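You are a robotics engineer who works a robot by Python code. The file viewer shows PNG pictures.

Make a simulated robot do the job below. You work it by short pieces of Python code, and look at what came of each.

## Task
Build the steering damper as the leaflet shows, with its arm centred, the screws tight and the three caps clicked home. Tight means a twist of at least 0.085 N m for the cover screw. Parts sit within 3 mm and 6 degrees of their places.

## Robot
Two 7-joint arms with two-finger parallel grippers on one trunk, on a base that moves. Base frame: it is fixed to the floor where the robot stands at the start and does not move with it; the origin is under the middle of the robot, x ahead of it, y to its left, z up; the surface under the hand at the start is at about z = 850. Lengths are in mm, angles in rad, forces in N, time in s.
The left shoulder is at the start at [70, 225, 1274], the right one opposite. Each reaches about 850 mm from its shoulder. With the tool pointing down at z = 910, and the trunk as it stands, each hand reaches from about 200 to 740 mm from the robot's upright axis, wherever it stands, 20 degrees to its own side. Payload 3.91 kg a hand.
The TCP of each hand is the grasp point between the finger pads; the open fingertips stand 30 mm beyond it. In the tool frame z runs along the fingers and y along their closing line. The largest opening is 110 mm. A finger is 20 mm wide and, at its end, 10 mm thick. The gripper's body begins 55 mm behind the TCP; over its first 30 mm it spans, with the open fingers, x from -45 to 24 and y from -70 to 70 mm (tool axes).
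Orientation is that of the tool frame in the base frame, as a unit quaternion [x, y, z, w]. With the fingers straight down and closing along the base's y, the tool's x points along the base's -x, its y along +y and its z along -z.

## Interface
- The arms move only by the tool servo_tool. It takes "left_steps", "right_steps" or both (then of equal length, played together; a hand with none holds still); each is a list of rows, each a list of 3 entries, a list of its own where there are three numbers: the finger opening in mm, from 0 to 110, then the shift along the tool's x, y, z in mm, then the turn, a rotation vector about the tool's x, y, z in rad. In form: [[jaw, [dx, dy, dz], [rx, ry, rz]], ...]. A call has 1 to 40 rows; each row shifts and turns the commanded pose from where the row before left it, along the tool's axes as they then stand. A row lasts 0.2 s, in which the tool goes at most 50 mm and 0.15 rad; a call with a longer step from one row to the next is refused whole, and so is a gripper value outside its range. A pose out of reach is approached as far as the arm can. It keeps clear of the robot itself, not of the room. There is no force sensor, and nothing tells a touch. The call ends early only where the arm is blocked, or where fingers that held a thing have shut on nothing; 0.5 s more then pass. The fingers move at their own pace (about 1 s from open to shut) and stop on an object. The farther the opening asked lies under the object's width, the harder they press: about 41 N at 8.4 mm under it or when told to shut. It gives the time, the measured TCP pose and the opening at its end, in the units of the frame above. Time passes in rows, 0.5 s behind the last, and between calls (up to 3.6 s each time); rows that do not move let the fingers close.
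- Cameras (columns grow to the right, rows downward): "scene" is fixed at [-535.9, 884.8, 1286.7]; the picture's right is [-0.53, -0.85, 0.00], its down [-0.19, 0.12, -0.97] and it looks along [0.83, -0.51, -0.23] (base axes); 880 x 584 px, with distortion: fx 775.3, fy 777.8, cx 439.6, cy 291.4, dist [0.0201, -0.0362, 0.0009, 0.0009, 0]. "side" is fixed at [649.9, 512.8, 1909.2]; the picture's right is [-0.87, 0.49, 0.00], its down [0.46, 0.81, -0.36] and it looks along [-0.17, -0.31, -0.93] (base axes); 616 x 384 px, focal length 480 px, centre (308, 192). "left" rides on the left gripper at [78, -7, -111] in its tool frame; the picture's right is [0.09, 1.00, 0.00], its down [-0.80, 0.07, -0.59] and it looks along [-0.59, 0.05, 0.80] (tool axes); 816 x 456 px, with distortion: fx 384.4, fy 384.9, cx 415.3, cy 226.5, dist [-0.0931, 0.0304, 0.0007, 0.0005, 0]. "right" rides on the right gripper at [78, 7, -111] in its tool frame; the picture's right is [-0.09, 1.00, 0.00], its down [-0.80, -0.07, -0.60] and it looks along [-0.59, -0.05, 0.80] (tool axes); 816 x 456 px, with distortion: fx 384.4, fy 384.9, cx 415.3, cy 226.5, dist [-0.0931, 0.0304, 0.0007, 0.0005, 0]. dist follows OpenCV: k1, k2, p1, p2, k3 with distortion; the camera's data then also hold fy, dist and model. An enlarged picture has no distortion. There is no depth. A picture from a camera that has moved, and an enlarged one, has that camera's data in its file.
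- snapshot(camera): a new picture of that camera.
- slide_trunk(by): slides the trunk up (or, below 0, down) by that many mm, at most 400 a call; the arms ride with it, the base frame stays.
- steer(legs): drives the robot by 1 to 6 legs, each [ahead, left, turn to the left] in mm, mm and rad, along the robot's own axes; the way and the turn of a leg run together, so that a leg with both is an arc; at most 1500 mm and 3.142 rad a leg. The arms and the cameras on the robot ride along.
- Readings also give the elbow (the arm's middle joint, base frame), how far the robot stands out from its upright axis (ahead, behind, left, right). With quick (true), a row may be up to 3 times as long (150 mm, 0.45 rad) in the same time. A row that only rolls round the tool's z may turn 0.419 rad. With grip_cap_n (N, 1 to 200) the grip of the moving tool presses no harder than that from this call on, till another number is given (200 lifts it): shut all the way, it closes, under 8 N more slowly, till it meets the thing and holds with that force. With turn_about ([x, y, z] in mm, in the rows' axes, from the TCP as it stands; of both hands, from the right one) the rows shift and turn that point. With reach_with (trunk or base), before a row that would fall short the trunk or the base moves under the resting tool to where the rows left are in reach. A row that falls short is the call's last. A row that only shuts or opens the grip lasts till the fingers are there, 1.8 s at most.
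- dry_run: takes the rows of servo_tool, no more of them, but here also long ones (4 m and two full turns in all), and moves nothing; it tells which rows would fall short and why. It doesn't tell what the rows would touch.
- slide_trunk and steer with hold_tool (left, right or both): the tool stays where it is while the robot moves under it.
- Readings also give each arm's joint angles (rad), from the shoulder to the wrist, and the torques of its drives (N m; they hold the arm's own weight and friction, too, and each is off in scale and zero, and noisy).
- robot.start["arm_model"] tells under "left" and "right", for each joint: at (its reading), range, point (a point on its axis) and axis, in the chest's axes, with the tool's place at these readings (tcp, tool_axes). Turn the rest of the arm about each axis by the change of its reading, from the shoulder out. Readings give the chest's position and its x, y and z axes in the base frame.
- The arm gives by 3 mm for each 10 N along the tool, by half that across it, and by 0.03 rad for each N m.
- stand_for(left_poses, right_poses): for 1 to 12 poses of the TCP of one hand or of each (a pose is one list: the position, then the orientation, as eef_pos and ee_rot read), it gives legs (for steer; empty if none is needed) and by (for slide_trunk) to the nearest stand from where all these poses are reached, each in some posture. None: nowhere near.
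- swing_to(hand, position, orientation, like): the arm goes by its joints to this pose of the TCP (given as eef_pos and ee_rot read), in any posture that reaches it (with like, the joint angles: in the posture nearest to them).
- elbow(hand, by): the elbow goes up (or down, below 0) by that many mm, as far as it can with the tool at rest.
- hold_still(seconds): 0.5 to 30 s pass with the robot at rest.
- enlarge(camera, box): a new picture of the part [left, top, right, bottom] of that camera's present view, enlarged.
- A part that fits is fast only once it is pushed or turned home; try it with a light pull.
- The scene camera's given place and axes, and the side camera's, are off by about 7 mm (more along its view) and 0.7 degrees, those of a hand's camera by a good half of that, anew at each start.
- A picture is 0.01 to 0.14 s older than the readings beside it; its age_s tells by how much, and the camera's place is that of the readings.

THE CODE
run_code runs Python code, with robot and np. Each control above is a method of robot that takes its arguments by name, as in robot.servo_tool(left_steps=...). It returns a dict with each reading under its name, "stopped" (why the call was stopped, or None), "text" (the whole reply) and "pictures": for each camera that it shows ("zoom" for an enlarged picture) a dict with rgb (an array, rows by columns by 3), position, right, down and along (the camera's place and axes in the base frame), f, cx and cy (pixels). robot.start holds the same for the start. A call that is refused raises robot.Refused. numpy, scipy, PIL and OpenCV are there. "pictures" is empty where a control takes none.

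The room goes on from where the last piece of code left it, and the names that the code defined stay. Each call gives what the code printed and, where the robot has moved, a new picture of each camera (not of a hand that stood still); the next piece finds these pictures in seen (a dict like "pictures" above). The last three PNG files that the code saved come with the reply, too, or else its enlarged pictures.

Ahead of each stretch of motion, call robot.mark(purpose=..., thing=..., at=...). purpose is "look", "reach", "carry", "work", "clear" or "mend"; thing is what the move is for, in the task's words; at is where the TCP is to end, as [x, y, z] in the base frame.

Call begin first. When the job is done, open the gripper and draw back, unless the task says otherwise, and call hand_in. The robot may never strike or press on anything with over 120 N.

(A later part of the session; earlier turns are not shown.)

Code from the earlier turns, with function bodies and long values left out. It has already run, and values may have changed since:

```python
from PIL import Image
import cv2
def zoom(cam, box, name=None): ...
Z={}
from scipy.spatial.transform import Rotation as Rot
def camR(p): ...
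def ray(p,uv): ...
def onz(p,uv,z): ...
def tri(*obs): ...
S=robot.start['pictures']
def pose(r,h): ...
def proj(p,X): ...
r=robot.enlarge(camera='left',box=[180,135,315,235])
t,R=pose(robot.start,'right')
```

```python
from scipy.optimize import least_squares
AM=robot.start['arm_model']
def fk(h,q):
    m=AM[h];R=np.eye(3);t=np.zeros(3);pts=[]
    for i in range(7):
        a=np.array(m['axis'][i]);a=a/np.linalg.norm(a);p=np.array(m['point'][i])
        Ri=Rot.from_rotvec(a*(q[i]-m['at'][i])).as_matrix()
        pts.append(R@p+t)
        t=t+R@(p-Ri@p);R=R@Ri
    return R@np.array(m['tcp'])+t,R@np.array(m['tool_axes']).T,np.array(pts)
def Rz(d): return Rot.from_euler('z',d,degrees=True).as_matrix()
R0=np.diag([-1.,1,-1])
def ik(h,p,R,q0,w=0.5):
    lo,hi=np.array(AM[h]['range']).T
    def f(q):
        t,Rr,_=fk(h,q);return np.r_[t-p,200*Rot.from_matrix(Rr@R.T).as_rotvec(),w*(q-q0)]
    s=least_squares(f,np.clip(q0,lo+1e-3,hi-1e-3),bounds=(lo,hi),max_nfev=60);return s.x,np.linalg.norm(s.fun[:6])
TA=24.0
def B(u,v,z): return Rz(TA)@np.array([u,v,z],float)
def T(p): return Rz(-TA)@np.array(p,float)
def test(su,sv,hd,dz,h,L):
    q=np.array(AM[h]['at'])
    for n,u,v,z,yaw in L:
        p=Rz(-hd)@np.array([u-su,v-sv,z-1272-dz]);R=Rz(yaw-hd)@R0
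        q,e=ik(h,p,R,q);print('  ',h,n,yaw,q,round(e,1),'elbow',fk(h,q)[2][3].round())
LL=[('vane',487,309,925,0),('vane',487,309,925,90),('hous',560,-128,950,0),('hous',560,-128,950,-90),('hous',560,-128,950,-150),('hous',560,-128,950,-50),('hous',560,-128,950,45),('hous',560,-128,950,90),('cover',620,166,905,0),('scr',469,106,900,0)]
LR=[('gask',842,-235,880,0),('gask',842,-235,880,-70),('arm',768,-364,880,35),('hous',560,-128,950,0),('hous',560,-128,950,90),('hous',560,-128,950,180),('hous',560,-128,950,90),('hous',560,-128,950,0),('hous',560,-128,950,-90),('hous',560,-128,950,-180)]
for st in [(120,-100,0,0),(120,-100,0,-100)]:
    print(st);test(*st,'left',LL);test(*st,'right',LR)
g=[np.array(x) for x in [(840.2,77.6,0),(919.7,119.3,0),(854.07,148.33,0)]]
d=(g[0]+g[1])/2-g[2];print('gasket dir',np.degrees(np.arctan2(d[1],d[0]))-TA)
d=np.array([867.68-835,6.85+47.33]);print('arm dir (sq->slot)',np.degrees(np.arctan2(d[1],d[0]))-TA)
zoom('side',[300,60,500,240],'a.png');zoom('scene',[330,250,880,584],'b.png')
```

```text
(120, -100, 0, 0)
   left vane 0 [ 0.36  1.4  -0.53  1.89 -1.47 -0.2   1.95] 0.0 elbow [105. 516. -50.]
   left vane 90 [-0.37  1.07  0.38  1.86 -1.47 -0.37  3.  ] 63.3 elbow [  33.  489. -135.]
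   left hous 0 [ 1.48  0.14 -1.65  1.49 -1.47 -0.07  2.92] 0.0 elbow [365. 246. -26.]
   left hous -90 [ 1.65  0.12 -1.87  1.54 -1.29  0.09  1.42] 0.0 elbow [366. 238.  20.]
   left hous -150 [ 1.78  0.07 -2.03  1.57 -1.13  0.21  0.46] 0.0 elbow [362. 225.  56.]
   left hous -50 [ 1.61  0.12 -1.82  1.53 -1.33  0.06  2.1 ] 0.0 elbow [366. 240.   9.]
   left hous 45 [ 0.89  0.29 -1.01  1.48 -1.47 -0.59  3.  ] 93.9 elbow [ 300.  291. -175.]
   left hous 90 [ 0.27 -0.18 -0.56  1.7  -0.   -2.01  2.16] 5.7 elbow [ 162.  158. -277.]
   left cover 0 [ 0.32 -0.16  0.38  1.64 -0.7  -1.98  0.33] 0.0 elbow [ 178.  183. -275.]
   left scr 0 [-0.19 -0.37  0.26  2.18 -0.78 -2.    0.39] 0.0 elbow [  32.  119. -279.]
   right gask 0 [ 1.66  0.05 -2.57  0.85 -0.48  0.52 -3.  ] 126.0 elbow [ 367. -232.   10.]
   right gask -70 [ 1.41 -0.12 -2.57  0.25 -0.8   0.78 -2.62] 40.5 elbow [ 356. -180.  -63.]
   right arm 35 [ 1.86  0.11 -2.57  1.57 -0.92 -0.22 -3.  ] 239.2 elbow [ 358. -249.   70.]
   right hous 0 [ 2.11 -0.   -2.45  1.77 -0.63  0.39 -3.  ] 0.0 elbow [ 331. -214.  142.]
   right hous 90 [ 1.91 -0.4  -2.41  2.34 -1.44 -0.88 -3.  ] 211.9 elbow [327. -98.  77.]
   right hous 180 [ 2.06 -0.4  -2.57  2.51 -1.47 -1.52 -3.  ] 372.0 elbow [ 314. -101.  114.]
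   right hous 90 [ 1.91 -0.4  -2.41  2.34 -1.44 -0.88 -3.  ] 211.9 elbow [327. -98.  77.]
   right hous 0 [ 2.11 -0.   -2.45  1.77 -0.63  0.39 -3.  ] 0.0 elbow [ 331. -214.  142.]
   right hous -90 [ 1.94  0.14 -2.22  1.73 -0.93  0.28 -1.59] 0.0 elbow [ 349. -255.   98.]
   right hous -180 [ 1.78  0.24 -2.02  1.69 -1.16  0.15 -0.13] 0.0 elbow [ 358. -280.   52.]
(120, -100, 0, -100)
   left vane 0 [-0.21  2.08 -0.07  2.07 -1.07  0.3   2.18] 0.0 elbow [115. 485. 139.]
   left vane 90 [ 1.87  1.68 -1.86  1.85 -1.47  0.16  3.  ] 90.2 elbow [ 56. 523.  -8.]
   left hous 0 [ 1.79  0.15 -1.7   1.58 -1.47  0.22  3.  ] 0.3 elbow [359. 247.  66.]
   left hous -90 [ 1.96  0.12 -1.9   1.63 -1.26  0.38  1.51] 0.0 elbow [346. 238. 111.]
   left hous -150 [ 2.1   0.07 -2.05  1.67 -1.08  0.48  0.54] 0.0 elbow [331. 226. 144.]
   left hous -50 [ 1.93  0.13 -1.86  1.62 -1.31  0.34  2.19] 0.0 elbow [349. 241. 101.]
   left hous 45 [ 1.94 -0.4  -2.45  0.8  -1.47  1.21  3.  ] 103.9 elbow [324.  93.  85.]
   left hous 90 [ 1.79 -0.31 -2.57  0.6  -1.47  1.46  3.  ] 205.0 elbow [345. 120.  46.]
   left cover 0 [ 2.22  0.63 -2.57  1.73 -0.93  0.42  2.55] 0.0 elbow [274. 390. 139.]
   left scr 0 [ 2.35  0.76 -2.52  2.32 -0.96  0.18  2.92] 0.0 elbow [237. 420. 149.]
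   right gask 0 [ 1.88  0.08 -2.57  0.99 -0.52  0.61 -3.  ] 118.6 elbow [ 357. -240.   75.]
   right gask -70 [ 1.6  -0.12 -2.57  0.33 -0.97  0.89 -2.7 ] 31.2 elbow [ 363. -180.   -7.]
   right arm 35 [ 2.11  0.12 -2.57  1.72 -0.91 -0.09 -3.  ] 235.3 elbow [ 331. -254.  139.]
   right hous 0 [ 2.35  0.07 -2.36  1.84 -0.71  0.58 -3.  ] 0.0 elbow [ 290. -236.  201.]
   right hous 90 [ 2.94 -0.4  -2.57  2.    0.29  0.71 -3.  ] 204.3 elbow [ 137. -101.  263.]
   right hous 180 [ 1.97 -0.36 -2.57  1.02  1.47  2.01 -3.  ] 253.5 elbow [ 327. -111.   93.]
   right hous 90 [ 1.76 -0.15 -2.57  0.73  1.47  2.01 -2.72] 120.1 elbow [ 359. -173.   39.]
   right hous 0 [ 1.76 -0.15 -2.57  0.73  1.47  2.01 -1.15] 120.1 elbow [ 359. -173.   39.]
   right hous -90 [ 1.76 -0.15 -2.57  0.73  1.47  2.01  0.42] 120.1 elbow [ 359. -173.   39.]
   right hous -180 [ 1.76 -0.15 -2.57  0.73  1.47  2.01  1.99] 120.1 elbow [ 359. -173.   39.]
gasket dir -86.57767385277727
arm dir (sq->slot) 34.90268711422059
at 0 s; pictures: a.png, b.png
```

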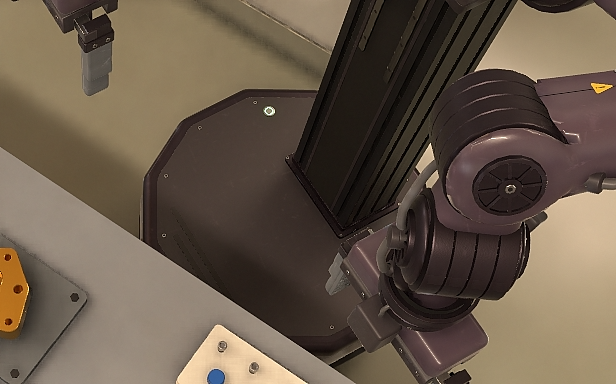

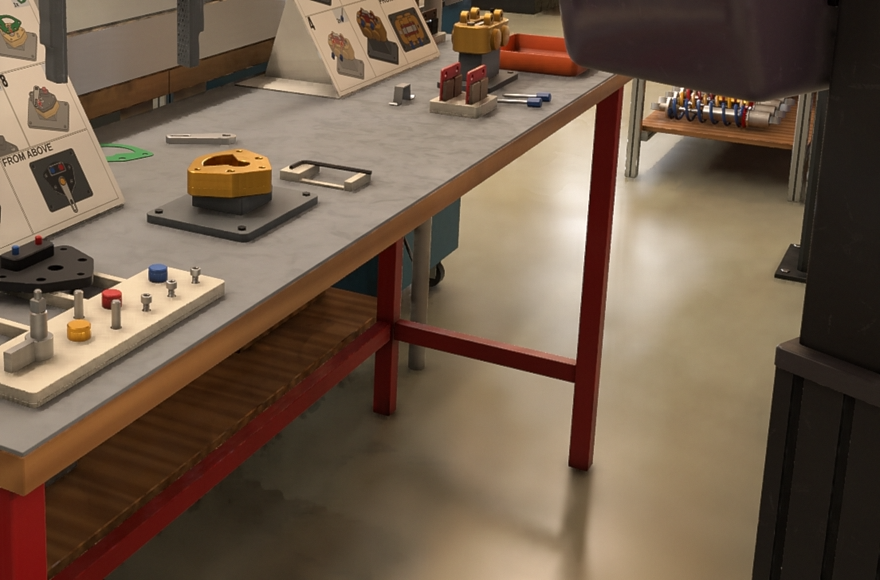

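```python
def ik2(h,p,R,q0):
    lo,hi=np.array(AM[h]['range']).T
    def f(q):
        t,Rr,_=fk(h,q);m=np.minimum(q-lo,hi-q)
        return np.r_[t-p,200*Rot.from_matrix(Rr@R.T).as_rotvec(),0.3*(q-q0),6*np.maximum(0,0.4-m)]
    s=least_squares(f,np.clip(q0,lo+1e-3,hi-1e-3),bounds=(lo,hi),max_nfev=50);return s.x,np.linalg.norm(s.fun[:6]),np.minimum(s.x-lo,hi-s.x).min()
def test(su,sv,hd,dz,h,L):
    q=np.array(AM[h]['at']);y0=hd
    for n,u,v,z,yaw in L:
        p=Rz(-hd)@np.array([u-su,v-sv,z-1272-dz]);R=Rz(yaw-hd)@R0
        q=q.copy();q[6]+=np.radians(yaw-y0)*(1 if h=='left' else -1);y0=yaw
        q,e,m=ik2(h,p,R,q);print('  ',h,n,yaw,q,round(e,1),'margin %.2f'%m,'elbow',fk(h,q)[2][3].round())
LL=[('vane',487,309,925,0),('hous',560,-128,950,-90),('dow',469,229,905,-90),('cover',620,166,905,-90),('scr',469,106,900,-90),('hous',560,-128,950,-90)]
LR=[('hous',560,-128,950,-90),('gask',842,-235,880,-177),('hous',560,-128,950,-90),('arm',750,-375,880,-145),('hous',560,-128,970,0),('hous',560,-128,970,-180),('arm',750,-375,880,-325)]
for st in [(180,-100,0,-80),(180,-60,10,-80),(160,-100,15,-80),(200,-100,0,0)]:
    print(st);test(*st,'left',LL);test(*st,'right',LR)
print([T(onz(S['scene'],uv,850)) for uv in [(400,303),(480,277),(90,408)]])
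print([T(onz(S['side'],uv,850)) for uv in [(0,212),(130,310)]])
zoom('side',[0,170,240,384],'a.png');zoom('scene',[340,170,560,330],'b.png')
```

```text
(180, -100, 0, -80)
   left vane 0 [ 0.16  2.02 -0.46  2.24 -1.08  0.19  2.14] 0.0 margin 0.28 elbow [ 64. 496. 126.]
   left hous -90 [-1.15  2.57  1.21  2.17 -0.98  0.18  1.62] 78.7 margin 0.00 elbow [308. 370. 102.]
   left dow -90 [-0.15  1.97 -0.15  2.42 -1.08  0.05  0.86] 0.1 margin 0.09 elbow [102. 500. 110.]
   left cover -90 [-0.92  2.35  0.61  1.96 -0.99  0.25  1.02] 0.1 margin 0.22 elbow [249. 428. 122.]
   left scr -90 [-0.87  2.27  0.65  2.49 -1.02  0.01  1.42] 0.1 margin 0.02 elbow [231. 443. 121.]
   left hous -90 [-1.15  2.57  1.21  2.17 -0.98  0.18  1.62] 78.7 margin 0.00 elbow [308. 370. 102.]
   right hous -90 [ 2.22  0.19 -2.17  2.02 -0.9   0.4  -1.38] 0.0 margin 0.40 elbow [ 309. -270.  172.]
   right gask -177 [ 1.61 -0.1  -2.47  0.43 -1.13  0.81 -0.92] 0.3 margin 0.10 elbow [ 364. -184.   -3.]
   right hous -90 [ 2.1   0.26 -2.04  2.   -1.07  0.34 -1.44] 0.0 margin 0.40 elbow [ 325. -287.  142.]
   right arm -145 [ 1.83  0.59 -2.22  1.29 -1.14  0.34 -1.47] 0.0 margin 0.33 elbow [ 319. -381.   54.]
   right hous 0 [ 2.45  0.09 -2.32  2.05 -0.63  0.52 -2.84] 0.1 margin 0.16 elbow [ 269. -240.  222.]
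   right hous -180 [ 2.29  0.2  -2.17  2.03 -0.89  0.46  0.2 ] 0.0 margin 0.40 elbow [ 297. -271.  188.]
   right arm -325 [ 1.83  0.59 -2.22  1.29 -1.14  0.34  1.67] 0.0 margin 0.33 elbow [ 319. -381.   54.]
(180, -60, 10, -80)
   left vane 0 [-0.58  2.11  0.35  2.21 -1.07  0.2   2.33] 0.0 margin 0.30 elbow [169. 476. 126.]
   left hous -90 [-1.15  2.57  1.22  2.22 -0.76  0.14  1.53] 147.1 margin 0.00 elbow [308. 370. 102.]
   left dow -90 [-0.82  2.22  0.6   2.35 -1.04  0.09  1.06] 0.0 margin 0.17 elbow [217. 454. 120.]
   left cover -90 [-1.15  2.57  0.94  1.83 -1.07  0.24  1.03] 9.6 margin 0.00 elbow [309. 372.  97.]
   left scr -90 [-1.15  2.57  1.02  2.33 -1.11  0.05  1.5 ] 0.6 margin 0.00 elbow [309. 371.  99.]
   left hous -90 [-1.15  2.57  1.22  2.22 -0.76  0.14  1.53] 147.1 margin 0.00 elbow [308. 370. 102.]
   right hous -90 [ 2.2   0.6  -2.18  2.23 -1.09  0.27 -1.42] 0.0 margin 0.28 elbow [ 281. -383.  142.]
   right gask -177 [ 1.74  0.42 -2.24  0.93 -1.17  0.47 -0.9 ] 0.0 margin 0.30 elbow [ 344. -336.   36.]
   right hous -90 [ 2.2   0.6  -2.18  2.23 -1.09  0.27 -1.42] 0.0 margin 0.28 elbow [ 281. -383.  142.]
   right arm -145 [ 1.9   0.98 -2.24  1.44 -1.21  0.23 -1.57] 0.0 margin 0.26 elbow [ 240. -469.   46.]
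   right hous 0 [ 2.34  0.56 -2.25  2.25 -1.01  0.36 -2.97] 0.1 margin 0.04 elbow [ 263. -374.  174.]
   right hous -180 [ 2.27  0.6  -2.18  2.24 -1.09  0.34  0.15] 0.0 margin 0.27 elbow [ 270. -384.  157.]
   right arm -325 [ 1.9   0.98 -2.24  1.44 -1.21  0.23  1.57] 0.0 margin 0.26 elbow [ 240. -469.   46.]
(160, -100, 15, -80)
   left vane 0 [-0.77  2.2   0.52  2.   -1.07  0.26  2.2 ] 0.0 margin 0.37 elbow [207. 459. 122.]
   left hous -90 [-1.15  2.57  1.21  2.19 -0.76  0.14  1.41] 146.9 margin 0.00 elbow [308. 370. 102.]
   left dow -90 [-0.88  2.3   0.63  2.18 -1.01  0.16  0.9 ] 0.0 margin 0.27 elbow [237. 438. 123.]
   left cover -90 [-1.15  2.57  0.93  1.75 -1.    0.26  0.89] 28.2 margin 0.00 elbow [309. 372.  97.]
   left scr -90 [-1.14  2.57  0.99  2.21 -1.09  0.1   1.29] 0.2 margin 0.00 elbow [307. 371. 101.]
   left hous -90 [-1.15  2.57  1.21  2.19 -0.76  0.14  1.41] 146.9 margin 0.00 elbow [308. 370. 102.]
   right hous -90 [ 2.19  0.57 -2.18  2.17 -1.09  0.29 -1.37] 0.0 margin 0.34 elbow [ 285. -377.  142.]
   right gask -177 [ 1.73  0.44 -2.24  0.88 -1.17  0.49 -0.86] 0.0 margin 0.29 elbow [ 343. -341.   32.]
   right hous -90 [ 2.19  0.58 -2.18  2.17 -1.09  0.29 -1.37] 0.0 margin 0.34 elbow [ 285. -378.  141.]
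   right arm -145 [ 1.9   1.02 -2.24  1.46 -1.21  0.21 -1.5 ] 0.0 margin 0.25 elbow [ 232. -475.   44.]
   right hous 0 [ 2.32  0.54 -2.25  2.19 -1.01  0.37 -2.92] 0.1 margin 0.09 elbow [ 269. -369.  171.]
   right hous -180 [ 2.25  0.58 -2.18  2.18 -1.09  0.35  0.2 ] 0.0 margin 0.33 elbow [ 275. -378.  156.]
   right arm -325 [ 1.9   1.02 -2.24  1.46 -1.21  0.21  1.64] 0.0 margin 0.25 elbow [ 231. -475.   44.]
(200, -100, 0, 0)
   left vane 0 [ 0.33  1.8  -0.8   2.18 -1.07 -0.08  2.04] 0.0 margin 0.33 elbow [ 62. 518.  56.]
   left hous -90 [ 1.84  0.08 -2.03  1.86 -1.07  0.14  1.76] 0.0 margin 0.39 elbow [358. 227.  74.]
   left dow -90 [ 1.39  1.58 -1.84  2.32 -1.22 -0.3   0.68] 0.1 margin 0.20 elbow [ 81. 523.  -7.]
   left cover -90 [ 1.76  0.95 -2.18  1.9  -1.11 -0.03  0.9 ] 0.0 margin 0.36 elbow [252. 458.  27.]
   left scr -90 [ 1.67  1.01 -2.2   2.39 -1.14 -0.34  1.28] 0.0 margin 0.13 elbow [240. 467.   7.]
   left hous -90 [ 1.85  0.08 -2.04  1.86 -1.07  0.14  1.76] 0.0 margin 0.40 elbow [358. 227.  75.]
   right hous -90 [ 1.96  0.18 -2.17  2.   -0.95  0.15 -1.39] 0.0 margin 0.40 elbow [ 346. -266.  103.]
   right gask -177 [ 1.45 -0.07 -2.3   0.41 -1.12  0.59 -0.96] 0.2 margin 0.26 elbow [ 361. -192.  -47.]
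   right hous -90 [ 1.87  0.24 -2.07  1.99 -1.07  0.1  -1.44] 0.0 margin 0.40 elbow [ 352. -281.   78.]
   right arm -145 [ 1.64  0.62 -2.17  1.29 -1.05  0.2  -1.47] 0.0 margin 0.40 elbow [ 321. -387.    6.]
   right hous 0 [ 2.19  0.06 -2.32  2.05 -0.7   0.28 -2.85] 0.1 margin 0.16 elbow [ 318. -232.  165.]
   right hous -180 [ 2.03  0.18 -2.17  2.03 -0.93  0.21  0.2 ] 0.0 margin 0.40 elbow [ 338. -266.  124.]
   right arm -325 [ 1.64  0.62 -2.17  1.29 -1.05  0.2   1.67] 0.0 margin 0.40 elbow [ 321. -387.    7.]
[array([ 940.98, -386.68,  850.  ]), array([ 938.18, -744.38,  850.  ]), array([931.62, 406.44, 850.  ])]
[array([ 945.29, -580.71,  850.  ]), array([ 926.57, -181.97,  850.  ])]
at 0 s; pictures: a.png, b.png
```

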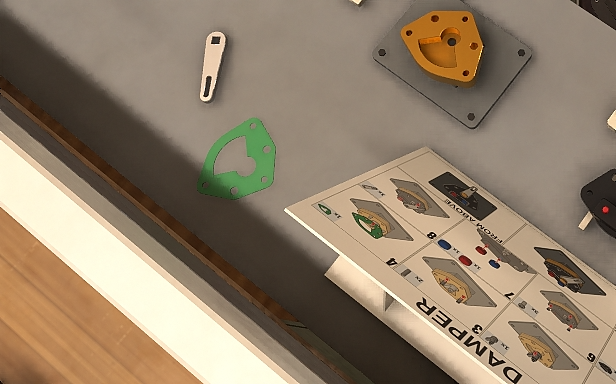

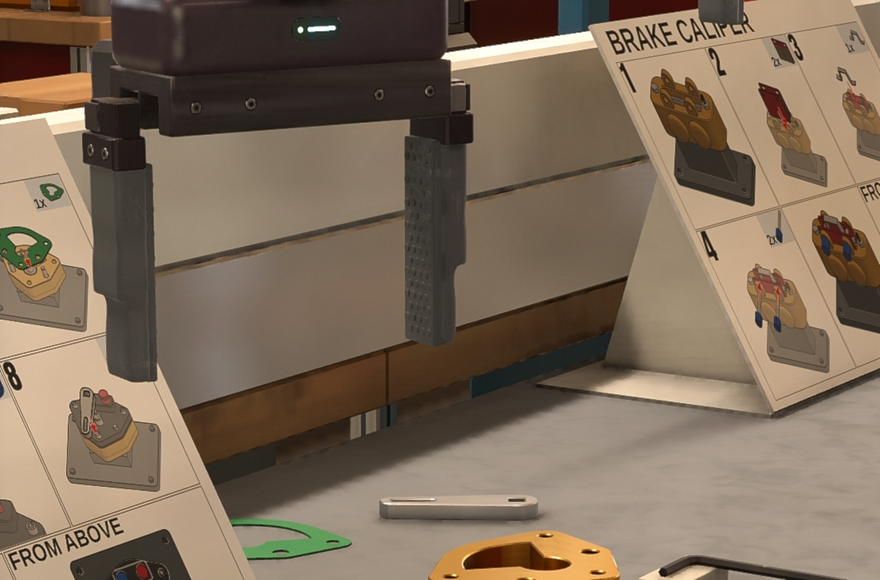

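```python
from scipy.ndimage import map_coordinates, gaussian_filter1d
RT=Rz(-TA)
def orth(R):
    U,_,V=np.linalg.svd(R);return U@V
# nominal mounts
def mount(h):
    s=-1 if h=='left' else 1
    pos=np.array([78,7*s,-111.])
    al=np.array([-0.592,-0.0527*s,0.8042]);al/=np.linalg.norm(al)
    rt=np.cross(al,[0,0,1.]);rt/=np.linalg.norm(rt);dn=np.cross(al,rt)
    return pos,np.array([rt,dn,al]).T
print(mount('left')[1].T,mount('right')[1].T)
COR={c:np.zeros(6) for c in ['left','right','scene','side']}   # in camera axes: shift, rotvec
VCOR={}
def nomT(p): return RT@np.array(p['position'],float),RT@orth(camR(p))
def vkey(p): return (p['cam'],)+tuple(np.round(p['position'],1))+tuple(np.round(p['right'],4))
def camT(p,cor=None):
    o,R=nomT(p);c=(COR[p['cam']]+VCOR.get(vkey(p),0)) if cor is None else cor
    return o+R@c[:3],R@Rot.from_rotvec(c[3:]).as_matrix()
def prj(p,X):
    o,R=camT(p);X=np.asarray(X,float);c=(X-o)@R;x=c[...,0]/c[...,2];y=c[...,1]/c[...,2]
    if p.get('dist') is not None:
        k1,k2,p1,p2,k3=p['dist'];r2=x*x+y*y;s=1+k1*r2+k2*r2*r2
        x,y=x*s+2*p1*x*y+p2*(r2+2*x*x),y*s+p1*(r2+2*y*y)+2*p2*x*y
    return np.stack([p['f']*x+p['cx']-.5,p.get('fy',p['f'])*y+p['cy']-.5],-1)
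def nrm(p,uv): return np.array([(uv[0]+.5-p['cx'])/p['f'],(uv[1]+.5-p['cy'])/p['f']])
def rayT(p,uv):
    o,R=camT(p);d=R@np.r_[nrm(p,uv),1];return o,d/np.linalg.norm(d)
def onzT(p,uv,z):
    o,d=rayT(p,uv);return o+d*(z-o[2])/d[2]
def triT(*obs):
    A=np.zeros((3,3));b=np.zeros(3);rs=[]
    for p,uv in obs:
        o,d=rayT(p,uv);M=np.eye(3)-np.outer(d,d);A+=M;b+=M@o;rs.append((o,M))
    X=np.linalg.solve(A,b);return X,np.array([np.linalg.norm(M@(X-o)) for o,M in rs])
def zoom(cam, box, name=None):
    p = dict(robot.enlarge(camera=cam, box=[int(round(b)) for b in box])['pictures']['zoom']);p['cam']=cam
    if name: Image.fromarray(p['rgb']).save(name)
    return p
def snap(cam):
    p=dict(robot.snapshot(camera=cam)['pictures'][cam]);p['cam']=cam;return p
for k in Z: Z[k]=dict(Z[k]);Z[k]['cam']={'s':'scene','l':'left','r':'right','d':'side'}[k[0]]
S={k:dict(v,cam=k) for k,v in S.items()}
def look(cam,X,mag=6,name=None):
    s=S[cam] if cam in('scene','side') else snap(cam)
    H,W=s['rgb'].shape[:2];u,v=prj(s,X);w,h=W/mag,H/mag
    l=np.clip(u-w/2,0,W-w);t=np.clip(v-h/2,0,H-h)
    return zoom(cam,[l,t,l+w,t+h],name)
def rect(p,c,half=60,sc=6):
    n=int(2*half*sc);a=(np.arange(n)-n/2)/sc
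    U=c[0]-a[:,None]+0*a[None,:];V=c[1]-a[None,:]+0*a[:,None]
    uv=prj(p,np.stack([U,V,0*U+c[2]],-1)).astype(np.float32)
    return cv2.remap(p['rgb'],uv[...,0],uv[...,1],cv2.INTER_CUBIC)
def save(name,*ims):
    H=max(i.shape[0] for i in ims);Image.fromarray(np.hstack([np.pad(i,((0,H-i.shape[0]),(0,0),(0,0))) for i in ims])).save(name)
Hc=np.array([570,-128,911.])
Z['r_h']=look('right',Hc,4.5,'a.png');Z['s_h']=look('scene',Hc,8,'b.png');Z['d_h']=look('side',Hc,7,'c.png')
print(Z['s_h']['f'],Z['d_h']['f'])
print('panel',[(z,onzT(S['side'],(0,262),z)[0],onzT(S['scene'],(30,256),z)[0]) for z in (1000,1050,1100)])
```

```text
[[ 0.09  1.   -0.  ]
 [-0.8   0.07 -0.59]
 [-0.59  0.05  0.8 ]] [[-0.09  1.    0.  ]
 [-0.8  -0.07 -0.59]
 [-0.59 -0.05  0.8 ]]
6186.5 3353.3
panel [(1000, np.float64(992.5137765189793), np.float64(1436.1649053295719)), (1050, np.float64(982.0526000436282), np.float64(1163.082705419078)), (1100, np.float64(971.5914235682773), np.float64(890.0005055085838))]
at 0 s; pictures: a.png, b.png, c.png
```

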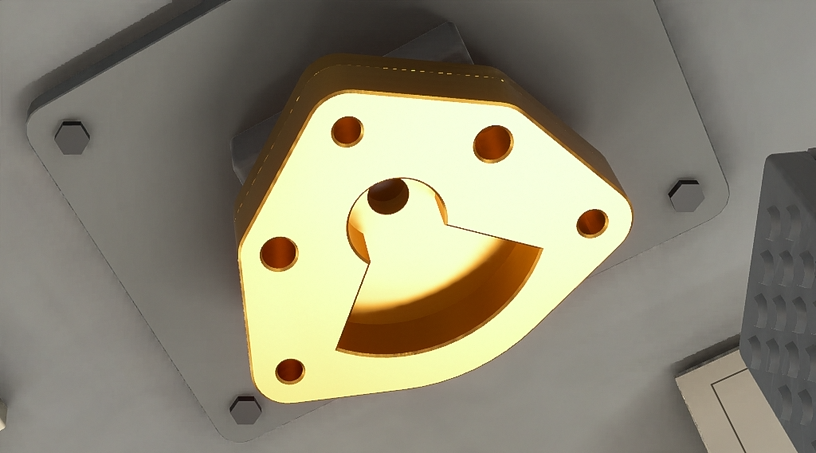

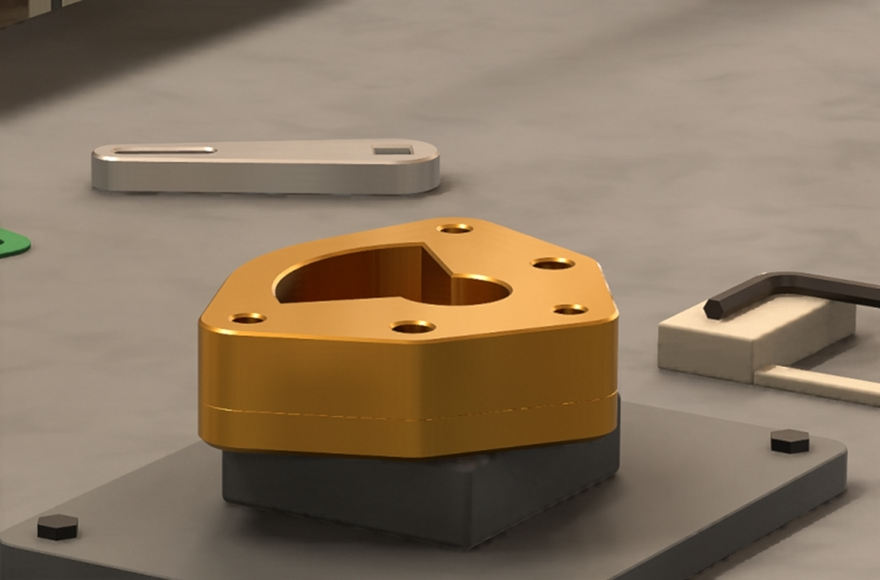

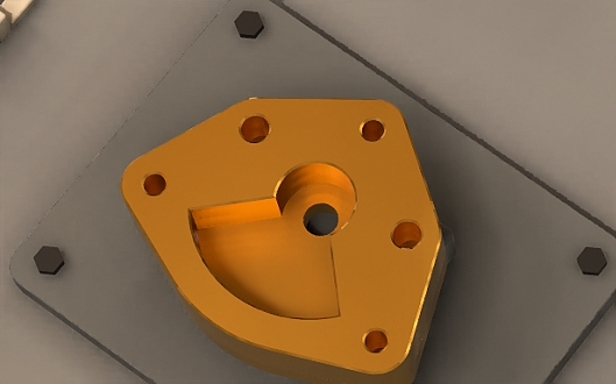

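```python
Cc=np.array([598,166,875.])
Z['l_c']=look('left',Cc,4.5,'a.png');Z['s_c']=look('scene',Cc,8,'b.png');Z['d_c']=look('side',Cc,6,'c.png')
T1=np.array([485,140,880.]);T2=np.array([485,275,885.])
Z['l_t1']=look('left',T1,4.5);Z['s_t1']=look('scene',T1,8);Z['d_t1']=look('side',T1,6)
Z['l_t2']=look('left',T2,4.5);Z['s_t2']=look('scene',T2,8);Z['d_t2']=look('side',T2,6)
```

```text
at 0 s; pictures: a.png, b.png, c.png
```

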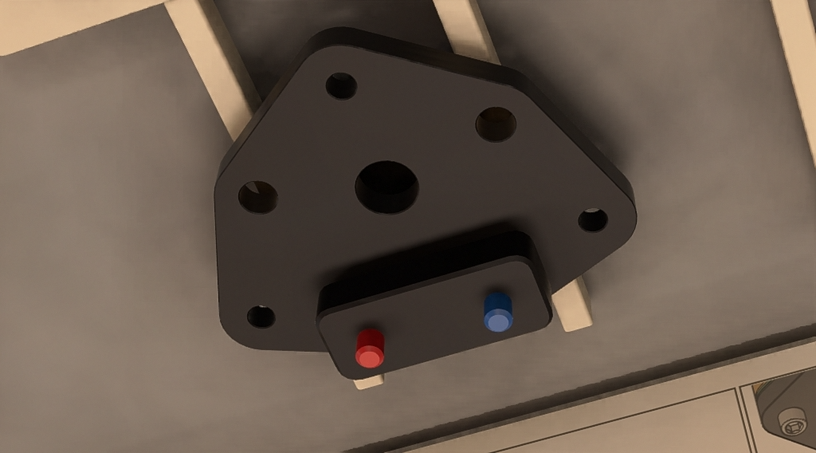

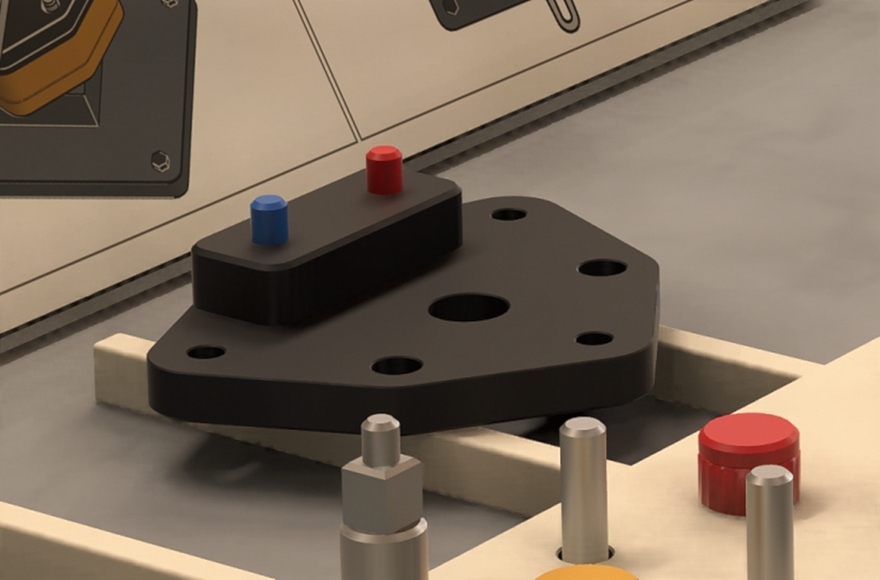

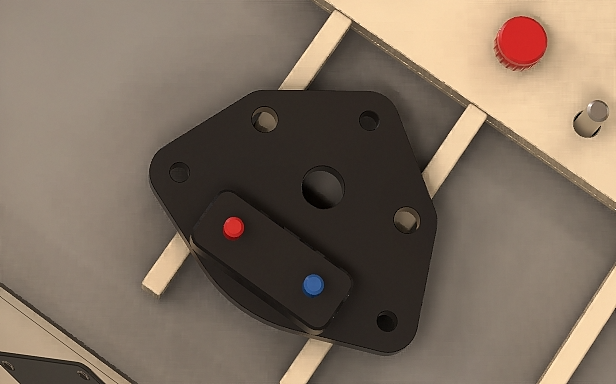

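```python
save('a.png',Z['l_t1']['rgb']);save('b.png',Z['s_t1']['rgb']);save('c.png',Z['d_t1']['rgb'])
```

```text
at 0 s; pictures: a.png, b.png, c.png
```

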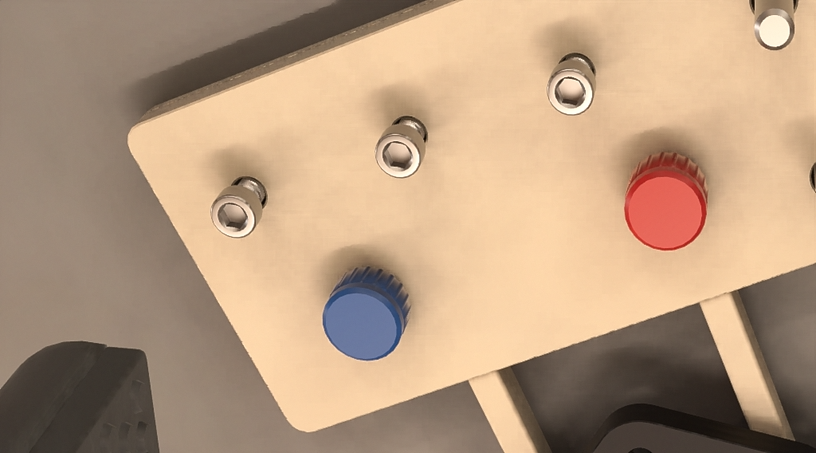

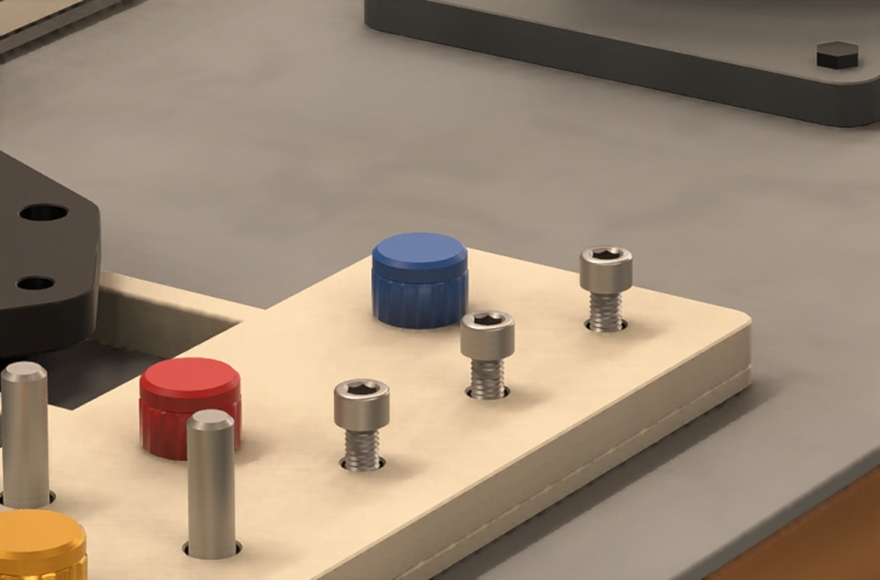

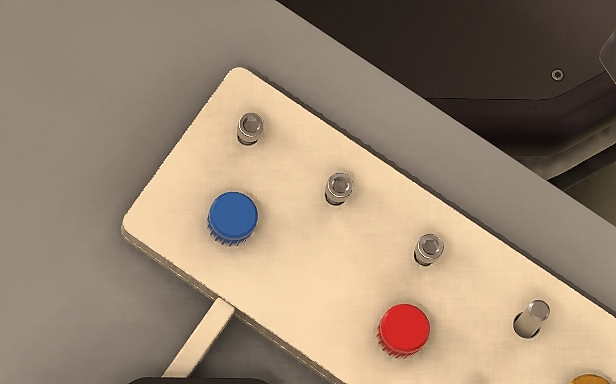

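```python
save('a.png',Z['l_t2']['rgb']);save('b.png',Z['s_t2']['rgb']);save('c.png',Z['d_t2']['rgb'])
```

```text
at 0 s; pictures: a.png, b.png, c.png
```

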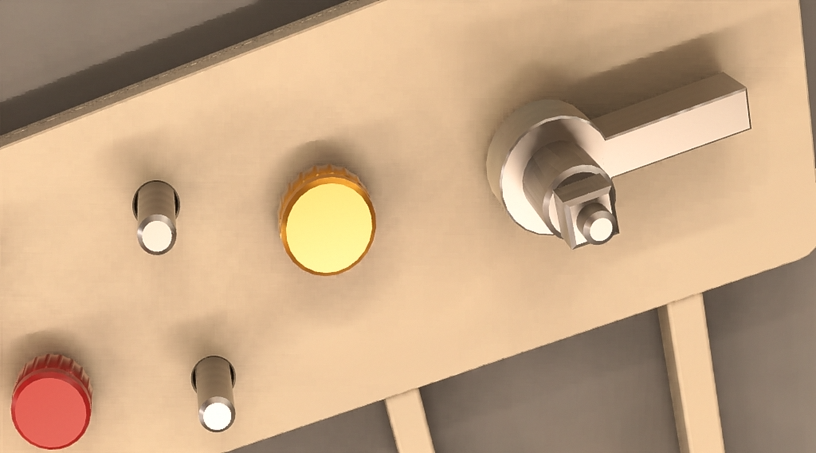

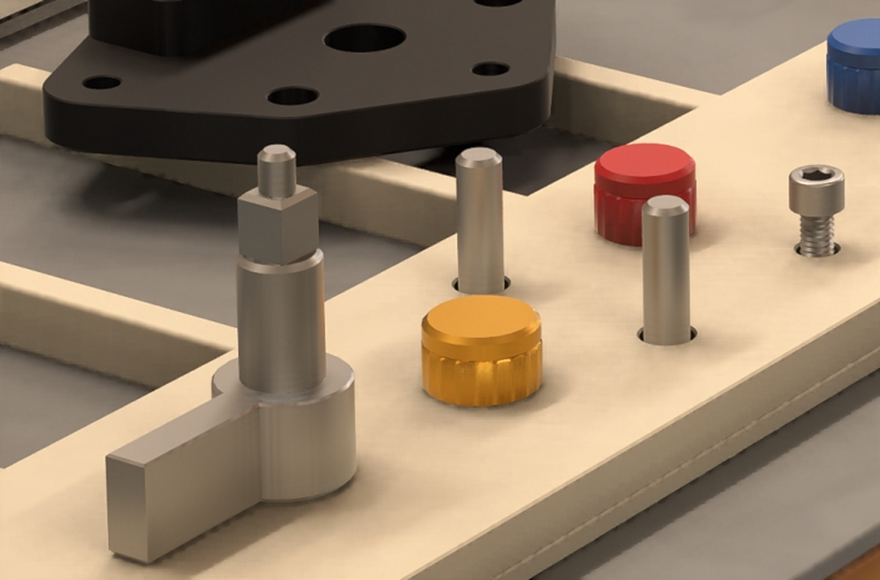

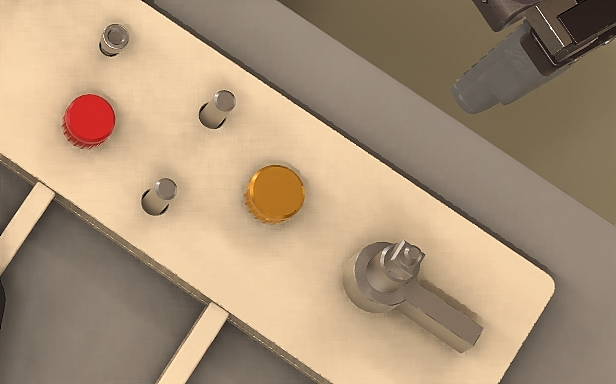

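```python
def slim(p): return {k:v for k,v in p.items() if k!='rgb'}
OBS=[];TOBS=[]
def add(p,sig=1.0,**k):
    for n,uv in k.items(): OBS.append((slim(p),n,nrm(p,uv),sig/p['f']))
def addt(p,w,sig=1.5,**k):
    for n,uv in k.items(): TOBS.append((p['cam'],n,w,nrm(p,uv),sig/p['f']))
add(Z['r_h'],hF=(347,131),hDL=(493,143.5),hDR=(279,254),hSL=(592,223),hSR=(290,371),bFR=(72,138),bBL=(686,196),bBR=(245.5,411))
add(Z['s_h'],hF=(570,309.5),hDL=(412.5,326.5),hDR=(553,262.5),hSL=(247,317.5),hSR=(455,228.5),bFR=(789.5,435),bBL=(57,520))
add(Z['d_h'],hF=(372.5,130),hDL=(406,235),hDR=(255,128.5),hSL=(375.5,341),hSR=(154.5,184),bFR=(249,24),bFL=(592,260.5),bBR=(49,259))
add(Z['r_body'],bFL=(481,82.5));add(Z['s_t1'],bFL=(837,48))
add(Z['l_c'],cF=(341,85.5),cDL=(495.5,124),cDR=(258,196.5),cSL=(593,220),cSR=(260.5,316),cC=(386.5,187),cB=(498.5,323),cR=(369.5,359.5))
add(Z['s_c'],cF=(594.5,338),cDL=(396.5,365),cDR=(602.5,267.5),cSL=(205.5,352),cSR=(509,214),cC=(469,307),cB=(269,199.5),cR=(384,149.5))
add(Z['d_c'],cF=(369,120),cDL=(406.5,219.5),cDR=(264,119.5),cSL=(386.5,321),cSR=(179,172),cC=(323.5,187),cB=(314,284),cR=(234,226.5))
add(Z['l_t1'],s1=(234,216.5),s2=(398.5,156),s3=(570,92.5),blue=(363,326),red=(666,211.5),d1=(774,31))
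add(Z['s_t1'],s1=(606,254),s2=(488,319.5),s3=(361.5,387),blue=(419.5,247.5),red=(190,373.5),d1=(210.5,415.5),d2=(23.5,368))
add(Z['d_t1'],s1=(250.5,124.5),s2=(339.5,184.5),s3=(430,245.5),blue=(233,214.5),red=(405,326),d1=(539,309))
add(Z['l_t2'],d1=(157,236),d2=(217,415.5),gold=(329.5,227.5),red=(51,412),vane=(600,229))
add(Z['s_t2'],d1=(665,202),d2=(479,154),gold=(481,313.5),red=(645,159.5),vane=(276,149))
add(Z['d_t2'],d1=(225,100),d2=(166,188),gold=(276.5,192.5),red=(90.5,117))
addt(Z['l_f1'],110,nm=(536,76.5),fm=(560.5,262));addt(Z['l_f2'],110,np=(303,65),fp=(244,237))
addt(Z['r_f1'],110,nm=(467,83),fm=(531,267));addt(Z['r_f2'],110,np=(313,84.5),fp=(285,280))
addt(Z['l_f'],110,1,om=(107,335),im=(263,345),ip=(623,367),op=(762,376))
addt(Z['r_f'],110,1,om=(55,349),im=(207,339),ip=(596,314),op=(765,303))
GP=np.array([0,0,16,-47,30,55.])
def toolpt(n,w,g):
    s=1 if n[1]=='p' else -1
    if n[0]=='n': return np.array([10-g[0],s*(w/2+g[1]),30-g[0]])
    if n[0]=='f': return np.array([-10+g[0],s*(w/2+g[1]),30-g[0]])
    return np.array([g[2],s*(g[4] if n[0]=='i' else g[5]),g[3]])
PT={};LEVEL=[['hF','hDL','hDR','hSL','hSR'],['bFR','bFL','bBR','bBL'],['cF','cDL','cDR','cSL','cSR','cC'],['s1','s2','s3'],['blue','red'],['d1','d2']]
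MT={h:mount(h) for h in('left','right')}
VS=np.array([.3,.3,.3,.001,.001,.001])
def ba(verbose=True):
    global GP
    cnt={}
    for o in OBS: cnt.setdefault(o[1],set()).add(vkey(o[0]))
    ob=[o for o in OBS if len(cnt[o[1]])>1];names=list(dict.fromkeys(o[1] for o in ob))
    for n in names:
        if n not in PT:
            A=np.zeros((3,3));b=np.zeros(3)
            for p,m,xy,s in ob:
                if m==n: o,R=camT(p);d=R@np.r_[xy,1];d/=np.linalg.norm(d);M=np.eye(3)-np.outer(d,d);A+=M;b+=M@o
            PT[n]=np.linalg.solve(A,b)
    cams=list(COR);views=list(dict.fromkeys(vkey(o[0]) for o in ob if o[0]['cam'] in MT))
    ci=np.array([cams.index(o[0]['cam']) for o in ob]);vi=np.array([views.index(vkey(o[0])) if o[0]['cam'] in MT else -1 for o in ob]);pi=np.array([names.index(o[1]) for o in ob])
    O=np.array([nomT(o[0])[0] for o in ob]);RR=np.array([nomT(o[0])[1] for o in ob]);XY=np.array([o[2] for o in ob]);SG=np.array([o[3] for o in ob])
    x0=np.r_[np.concatenate([COR[c] for c in cams]),GP,np.concatenate([VCOR.get(v,np.zeros(6)) for v in views]),np.concatenate([PT[n] for n in names])];nv=len(views)
    def un(x): return x[:24].reshape(4,6),x[24:30],x[30:30+6*nv].reshape(-1,6),x[30+6*nv:].reshape(-1,3)
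    def f(x):
        C,g,V,P=un(x);c=C[ci]+np.vstack([V,np.zeros(6)])[vi]
        q=np.einsum('ni,nij->nj',P[pi]-O,RR)-c[:,:3];q=Rot.from_rotvec(-c[:,3:]).apply(q)
        r=[((q[:,:2]/q[:,2:]-XY)/SG[:,None]).ravel()];RC=Rot.from_rotvec(C[:,3:]).as_matrix()
        for h,n,w,xy,s in TOBS:
            k=cams.index(h);q=((toolpt(n,w,g)-MT[h][0])@MT[h][1]-C[k,:3])@RC[k];r.append((q[:2]/q[2]-xy)/s)
        r.append((C/np.array([[3,3,4,.007,.007,.007]]*2+[[6,6,10,.01,.01,.01]]*2)).ravel());r.append((g[:2]-[.2,.2])/.25);r.append((V/VS).ravel())
        for L in LEVEL:
            z=np.array([P[names.index(n),2] for n in L if n in names])
            if len(z)>1: r.append((z-z.mean())/.05)
        return np.concatenate(r)
    s=least_squares(f,x0,x_scale='jac',loss='soft_l1',f_scale=2.5);C,GP,V,P=un(s.x)
    for c,v in zip(cams,C): COR[c]=v
    for c,v in zip(views,V): VCOR[c]=v
    for n,v in zip(names,P): PT[n]=v
    res=s.fun[:2*len(ob)].reshape(-1,2);print('rms',res.std().round(2),'tool rms',s.fun[2*len(ob):2*len(ob)+2*len(TOBS)].std().round(2),'GP',GP)
    for o,r_ in zip(ob,res):
        if abs(r_).max()>3: print('  big',o[0]['cam'],o[1],r_)
    if verbose:
        for c in cams: print(c,COR[c][:3],np.degrees(COR[c][3:]))
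        for v in views: print('  view',v[0],VCOR[v][:3],np.degrees(VCOR[v][3:]))
ba()
for n in PT: print(n,PT[n])
```

```text
rms 0.39 tool rms 0.44 GP [  0.36   0.29  22.84 -63.61  25.04  45.59]
left [ 1.61 -2.23  0.08] [ 0.    0.23 -0.31]
right [ 0.13  0.21 10.11] [0.5  0.19 0.36]
scene [6.91 2.56 8.94] [-0.17 -0.23 -0.01]
side [-1.67 -1.85  1.17] [ 0.08  0.16 -0.35]
  view right [-0.11 -0.17 -0.01] [ 0.04 -0.01 -0.  ]
  view left [0.11 0.2  0.02] [-0.04  0.03 -0.02]
hF [ 536.63 -128.08  906.9 ]
hDL [558.24 -96.74 906.9 ]
hDR [ 559.22 -158.78  906.91]
hSL [592.03 -82.17 906.9 ]
hSR [ 593.44 -172.14  906.91]
bFR [ 519.77 -201.07  861.99]
bBL [623.19 -53.66 861.99]
bBR [ 625.44 -199.53  861.99]
bFL [517.5  -55.21 861.99]
cF [556.82 166.69 870.2 ]
cDL [578.36 198.04 870.2 ]
cDR [579.36 136.08 870.2 ]
cSL [612.19 212.64 870.19]
cSR [613.57 122.57 870.2 ]
cC [586.72 167.23 870.2 ]
cB [620.66 184.73 890.11]
cR [621.21 150.75 890.26]
s1 [469.92 105.48 875.25]
s2 [469.23 145.37 875.25]
s3 [468.67 185.2  875.26]
blue [502.28 120.05 874.21]
red [499.24 194.91 874.21]
d1 [467.92 230.2  885.07]
d2 [507.85 230.88 885.06]
gold [480.99 264.2  873.43]
vane [484.68 310.4  916.88]
at 0 s; pictures: none, as the robot has not moved
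```

```python
TA=24.9;RT=Rz(-TA);PT={};ba(False)
for n in PT: print(n,PT[n])
def grid(p,c,half=60,sc=6,step=10,gain=1):
    im=np.clip(rect(p,c,half,sc)*float(gain),0,255).astype(np.uint8);n=im.shape[0];ov=im.copy()
    for k in np.arange(-(half//step)*step,half+.1,step):
        x=int(round(n/2+k*sc));col=(0,255,255) if abs(k)<1e-6 else (0,120,255)
        cv2.line(ov,(x,0),(x,n),col,1);cv2.line(ov,(0,x),(n,x),col,1)
    return cv2.addWeighted(im,.6,ov,.4,0)
HC=PT['hF']+[30,0,0]
save('a.png',grid(Z['l_c'],PT['cC']+[0,0,12],60,6,gain=2),grid(Z['r_h'],HC,60,6))
Z['d_g']=look('side',[842,-250,850],6);Z['d_a']=look('side',[765,-378,860],6)
save('b.png',grid(Z['d_g'],[845,-250,851],65,6),grid(Z['d_a'],[765,-378,860],65,6))
def elev(p,c,hw=20,z0=845,z1=925,sc=10,step=5):
    o,_=camT(p);d=np.r_[c[:2]-o[:2],0];d/=np.linalg.norm(d);r=np.array([d[1],-d[0],0])
    a=(np.arange(int(2*hw*sc))-hw*sc)/sc;z=z1-np.arange(int((z1-z0)*sc))/sc
    X=np.array([c[0],c[1],0])+a[None,:,None]*r+z[:,None,None]*np.array([0,0,1.]);uv=prj(p,X).astype(np.float32)
    im=cv2.remap(p['rgb'],uv[...,0],uv[...,1],cv2.INTER_CUBIC);ov=im.copy()
    for zz in np.arange(np.ceil(z0/step)*step,z1,step):
        y=int(round((z1-zz)*sc));cv2.line(ov,(0,y),(im.shape[1],y),(0,120,255),1)
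        for I in(im,ov):cv2.putText(I,'%g'%zz,(2,y-2),0,.4,(0,0,255),1)
    for k in np.arange(-(hw//step)*step,hw,step): x=int(round((hw+k)*sc));cv2.line(ov,(x,0),(x,im.shape[0]),(0,255,255) if k==0 else (0,120,255),1)
    return cv2.addWeighted(im,.65,ov,.35,0)
save('c.png',elev(Z['s_t2'],PT['vane'],15),elev(Z['s_t2'],PT['d1'],10),elev(Z['s_t1'],PT['s2'],10),elev(Z['s_t1'],PT['blue'],12),elev(Z['s_t2'],PT['gold'],12),elev(Z['s_c'],PT['cB'],10))
```

```text
rms 0.39 tool rms 0.44 GP [  0.36   0.29  22.84 -63.61  25.04  45.59]
hF [ 534.56 -136.49  906.9 ]
hDL [ 556.65 -105.5   906.9 ]
hDR [ 556.66 -167.54  906.91]
hSL [590.67 -91.45 906.9 ]
hSR [ 590.66 -181.44  906.91]
bFR [ 516.55 -209.21  861.99]
bBL [622.27 -63.44 861.99]
bBR [ 622.22 -209.33  861.99]
bFL [516.57 -63.33 861.99]
cF [559.37 157.93 870.2 ]
cDL [581.4  188.93 870.2 ]
cDR [581.43 126.96 870.2 ]
cSL [615.46 203.   870.19]
cSR [615.42 112.92 870.2 ]
cC [589.27 157.99 870.2 ]
cB [623.48 174.96 890.11]
cR [623.5  140.98 890.26]
s1 [471.52  98.09 875.25]
s2 [471.45 137.98 875.25]
s3 [471.52 177.82 875.26]
blue [504.11 112.15 874.21]
red [502.24 187.05 874.21]
d1 [471.48 222.83 885.07]
d2 [511.41 222.87 885.06]
gold [485.08 256.61 873.43]
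vane [489.49 302.75 916.88]
at 0 s; pictures: a.png, b.png, c.png
```

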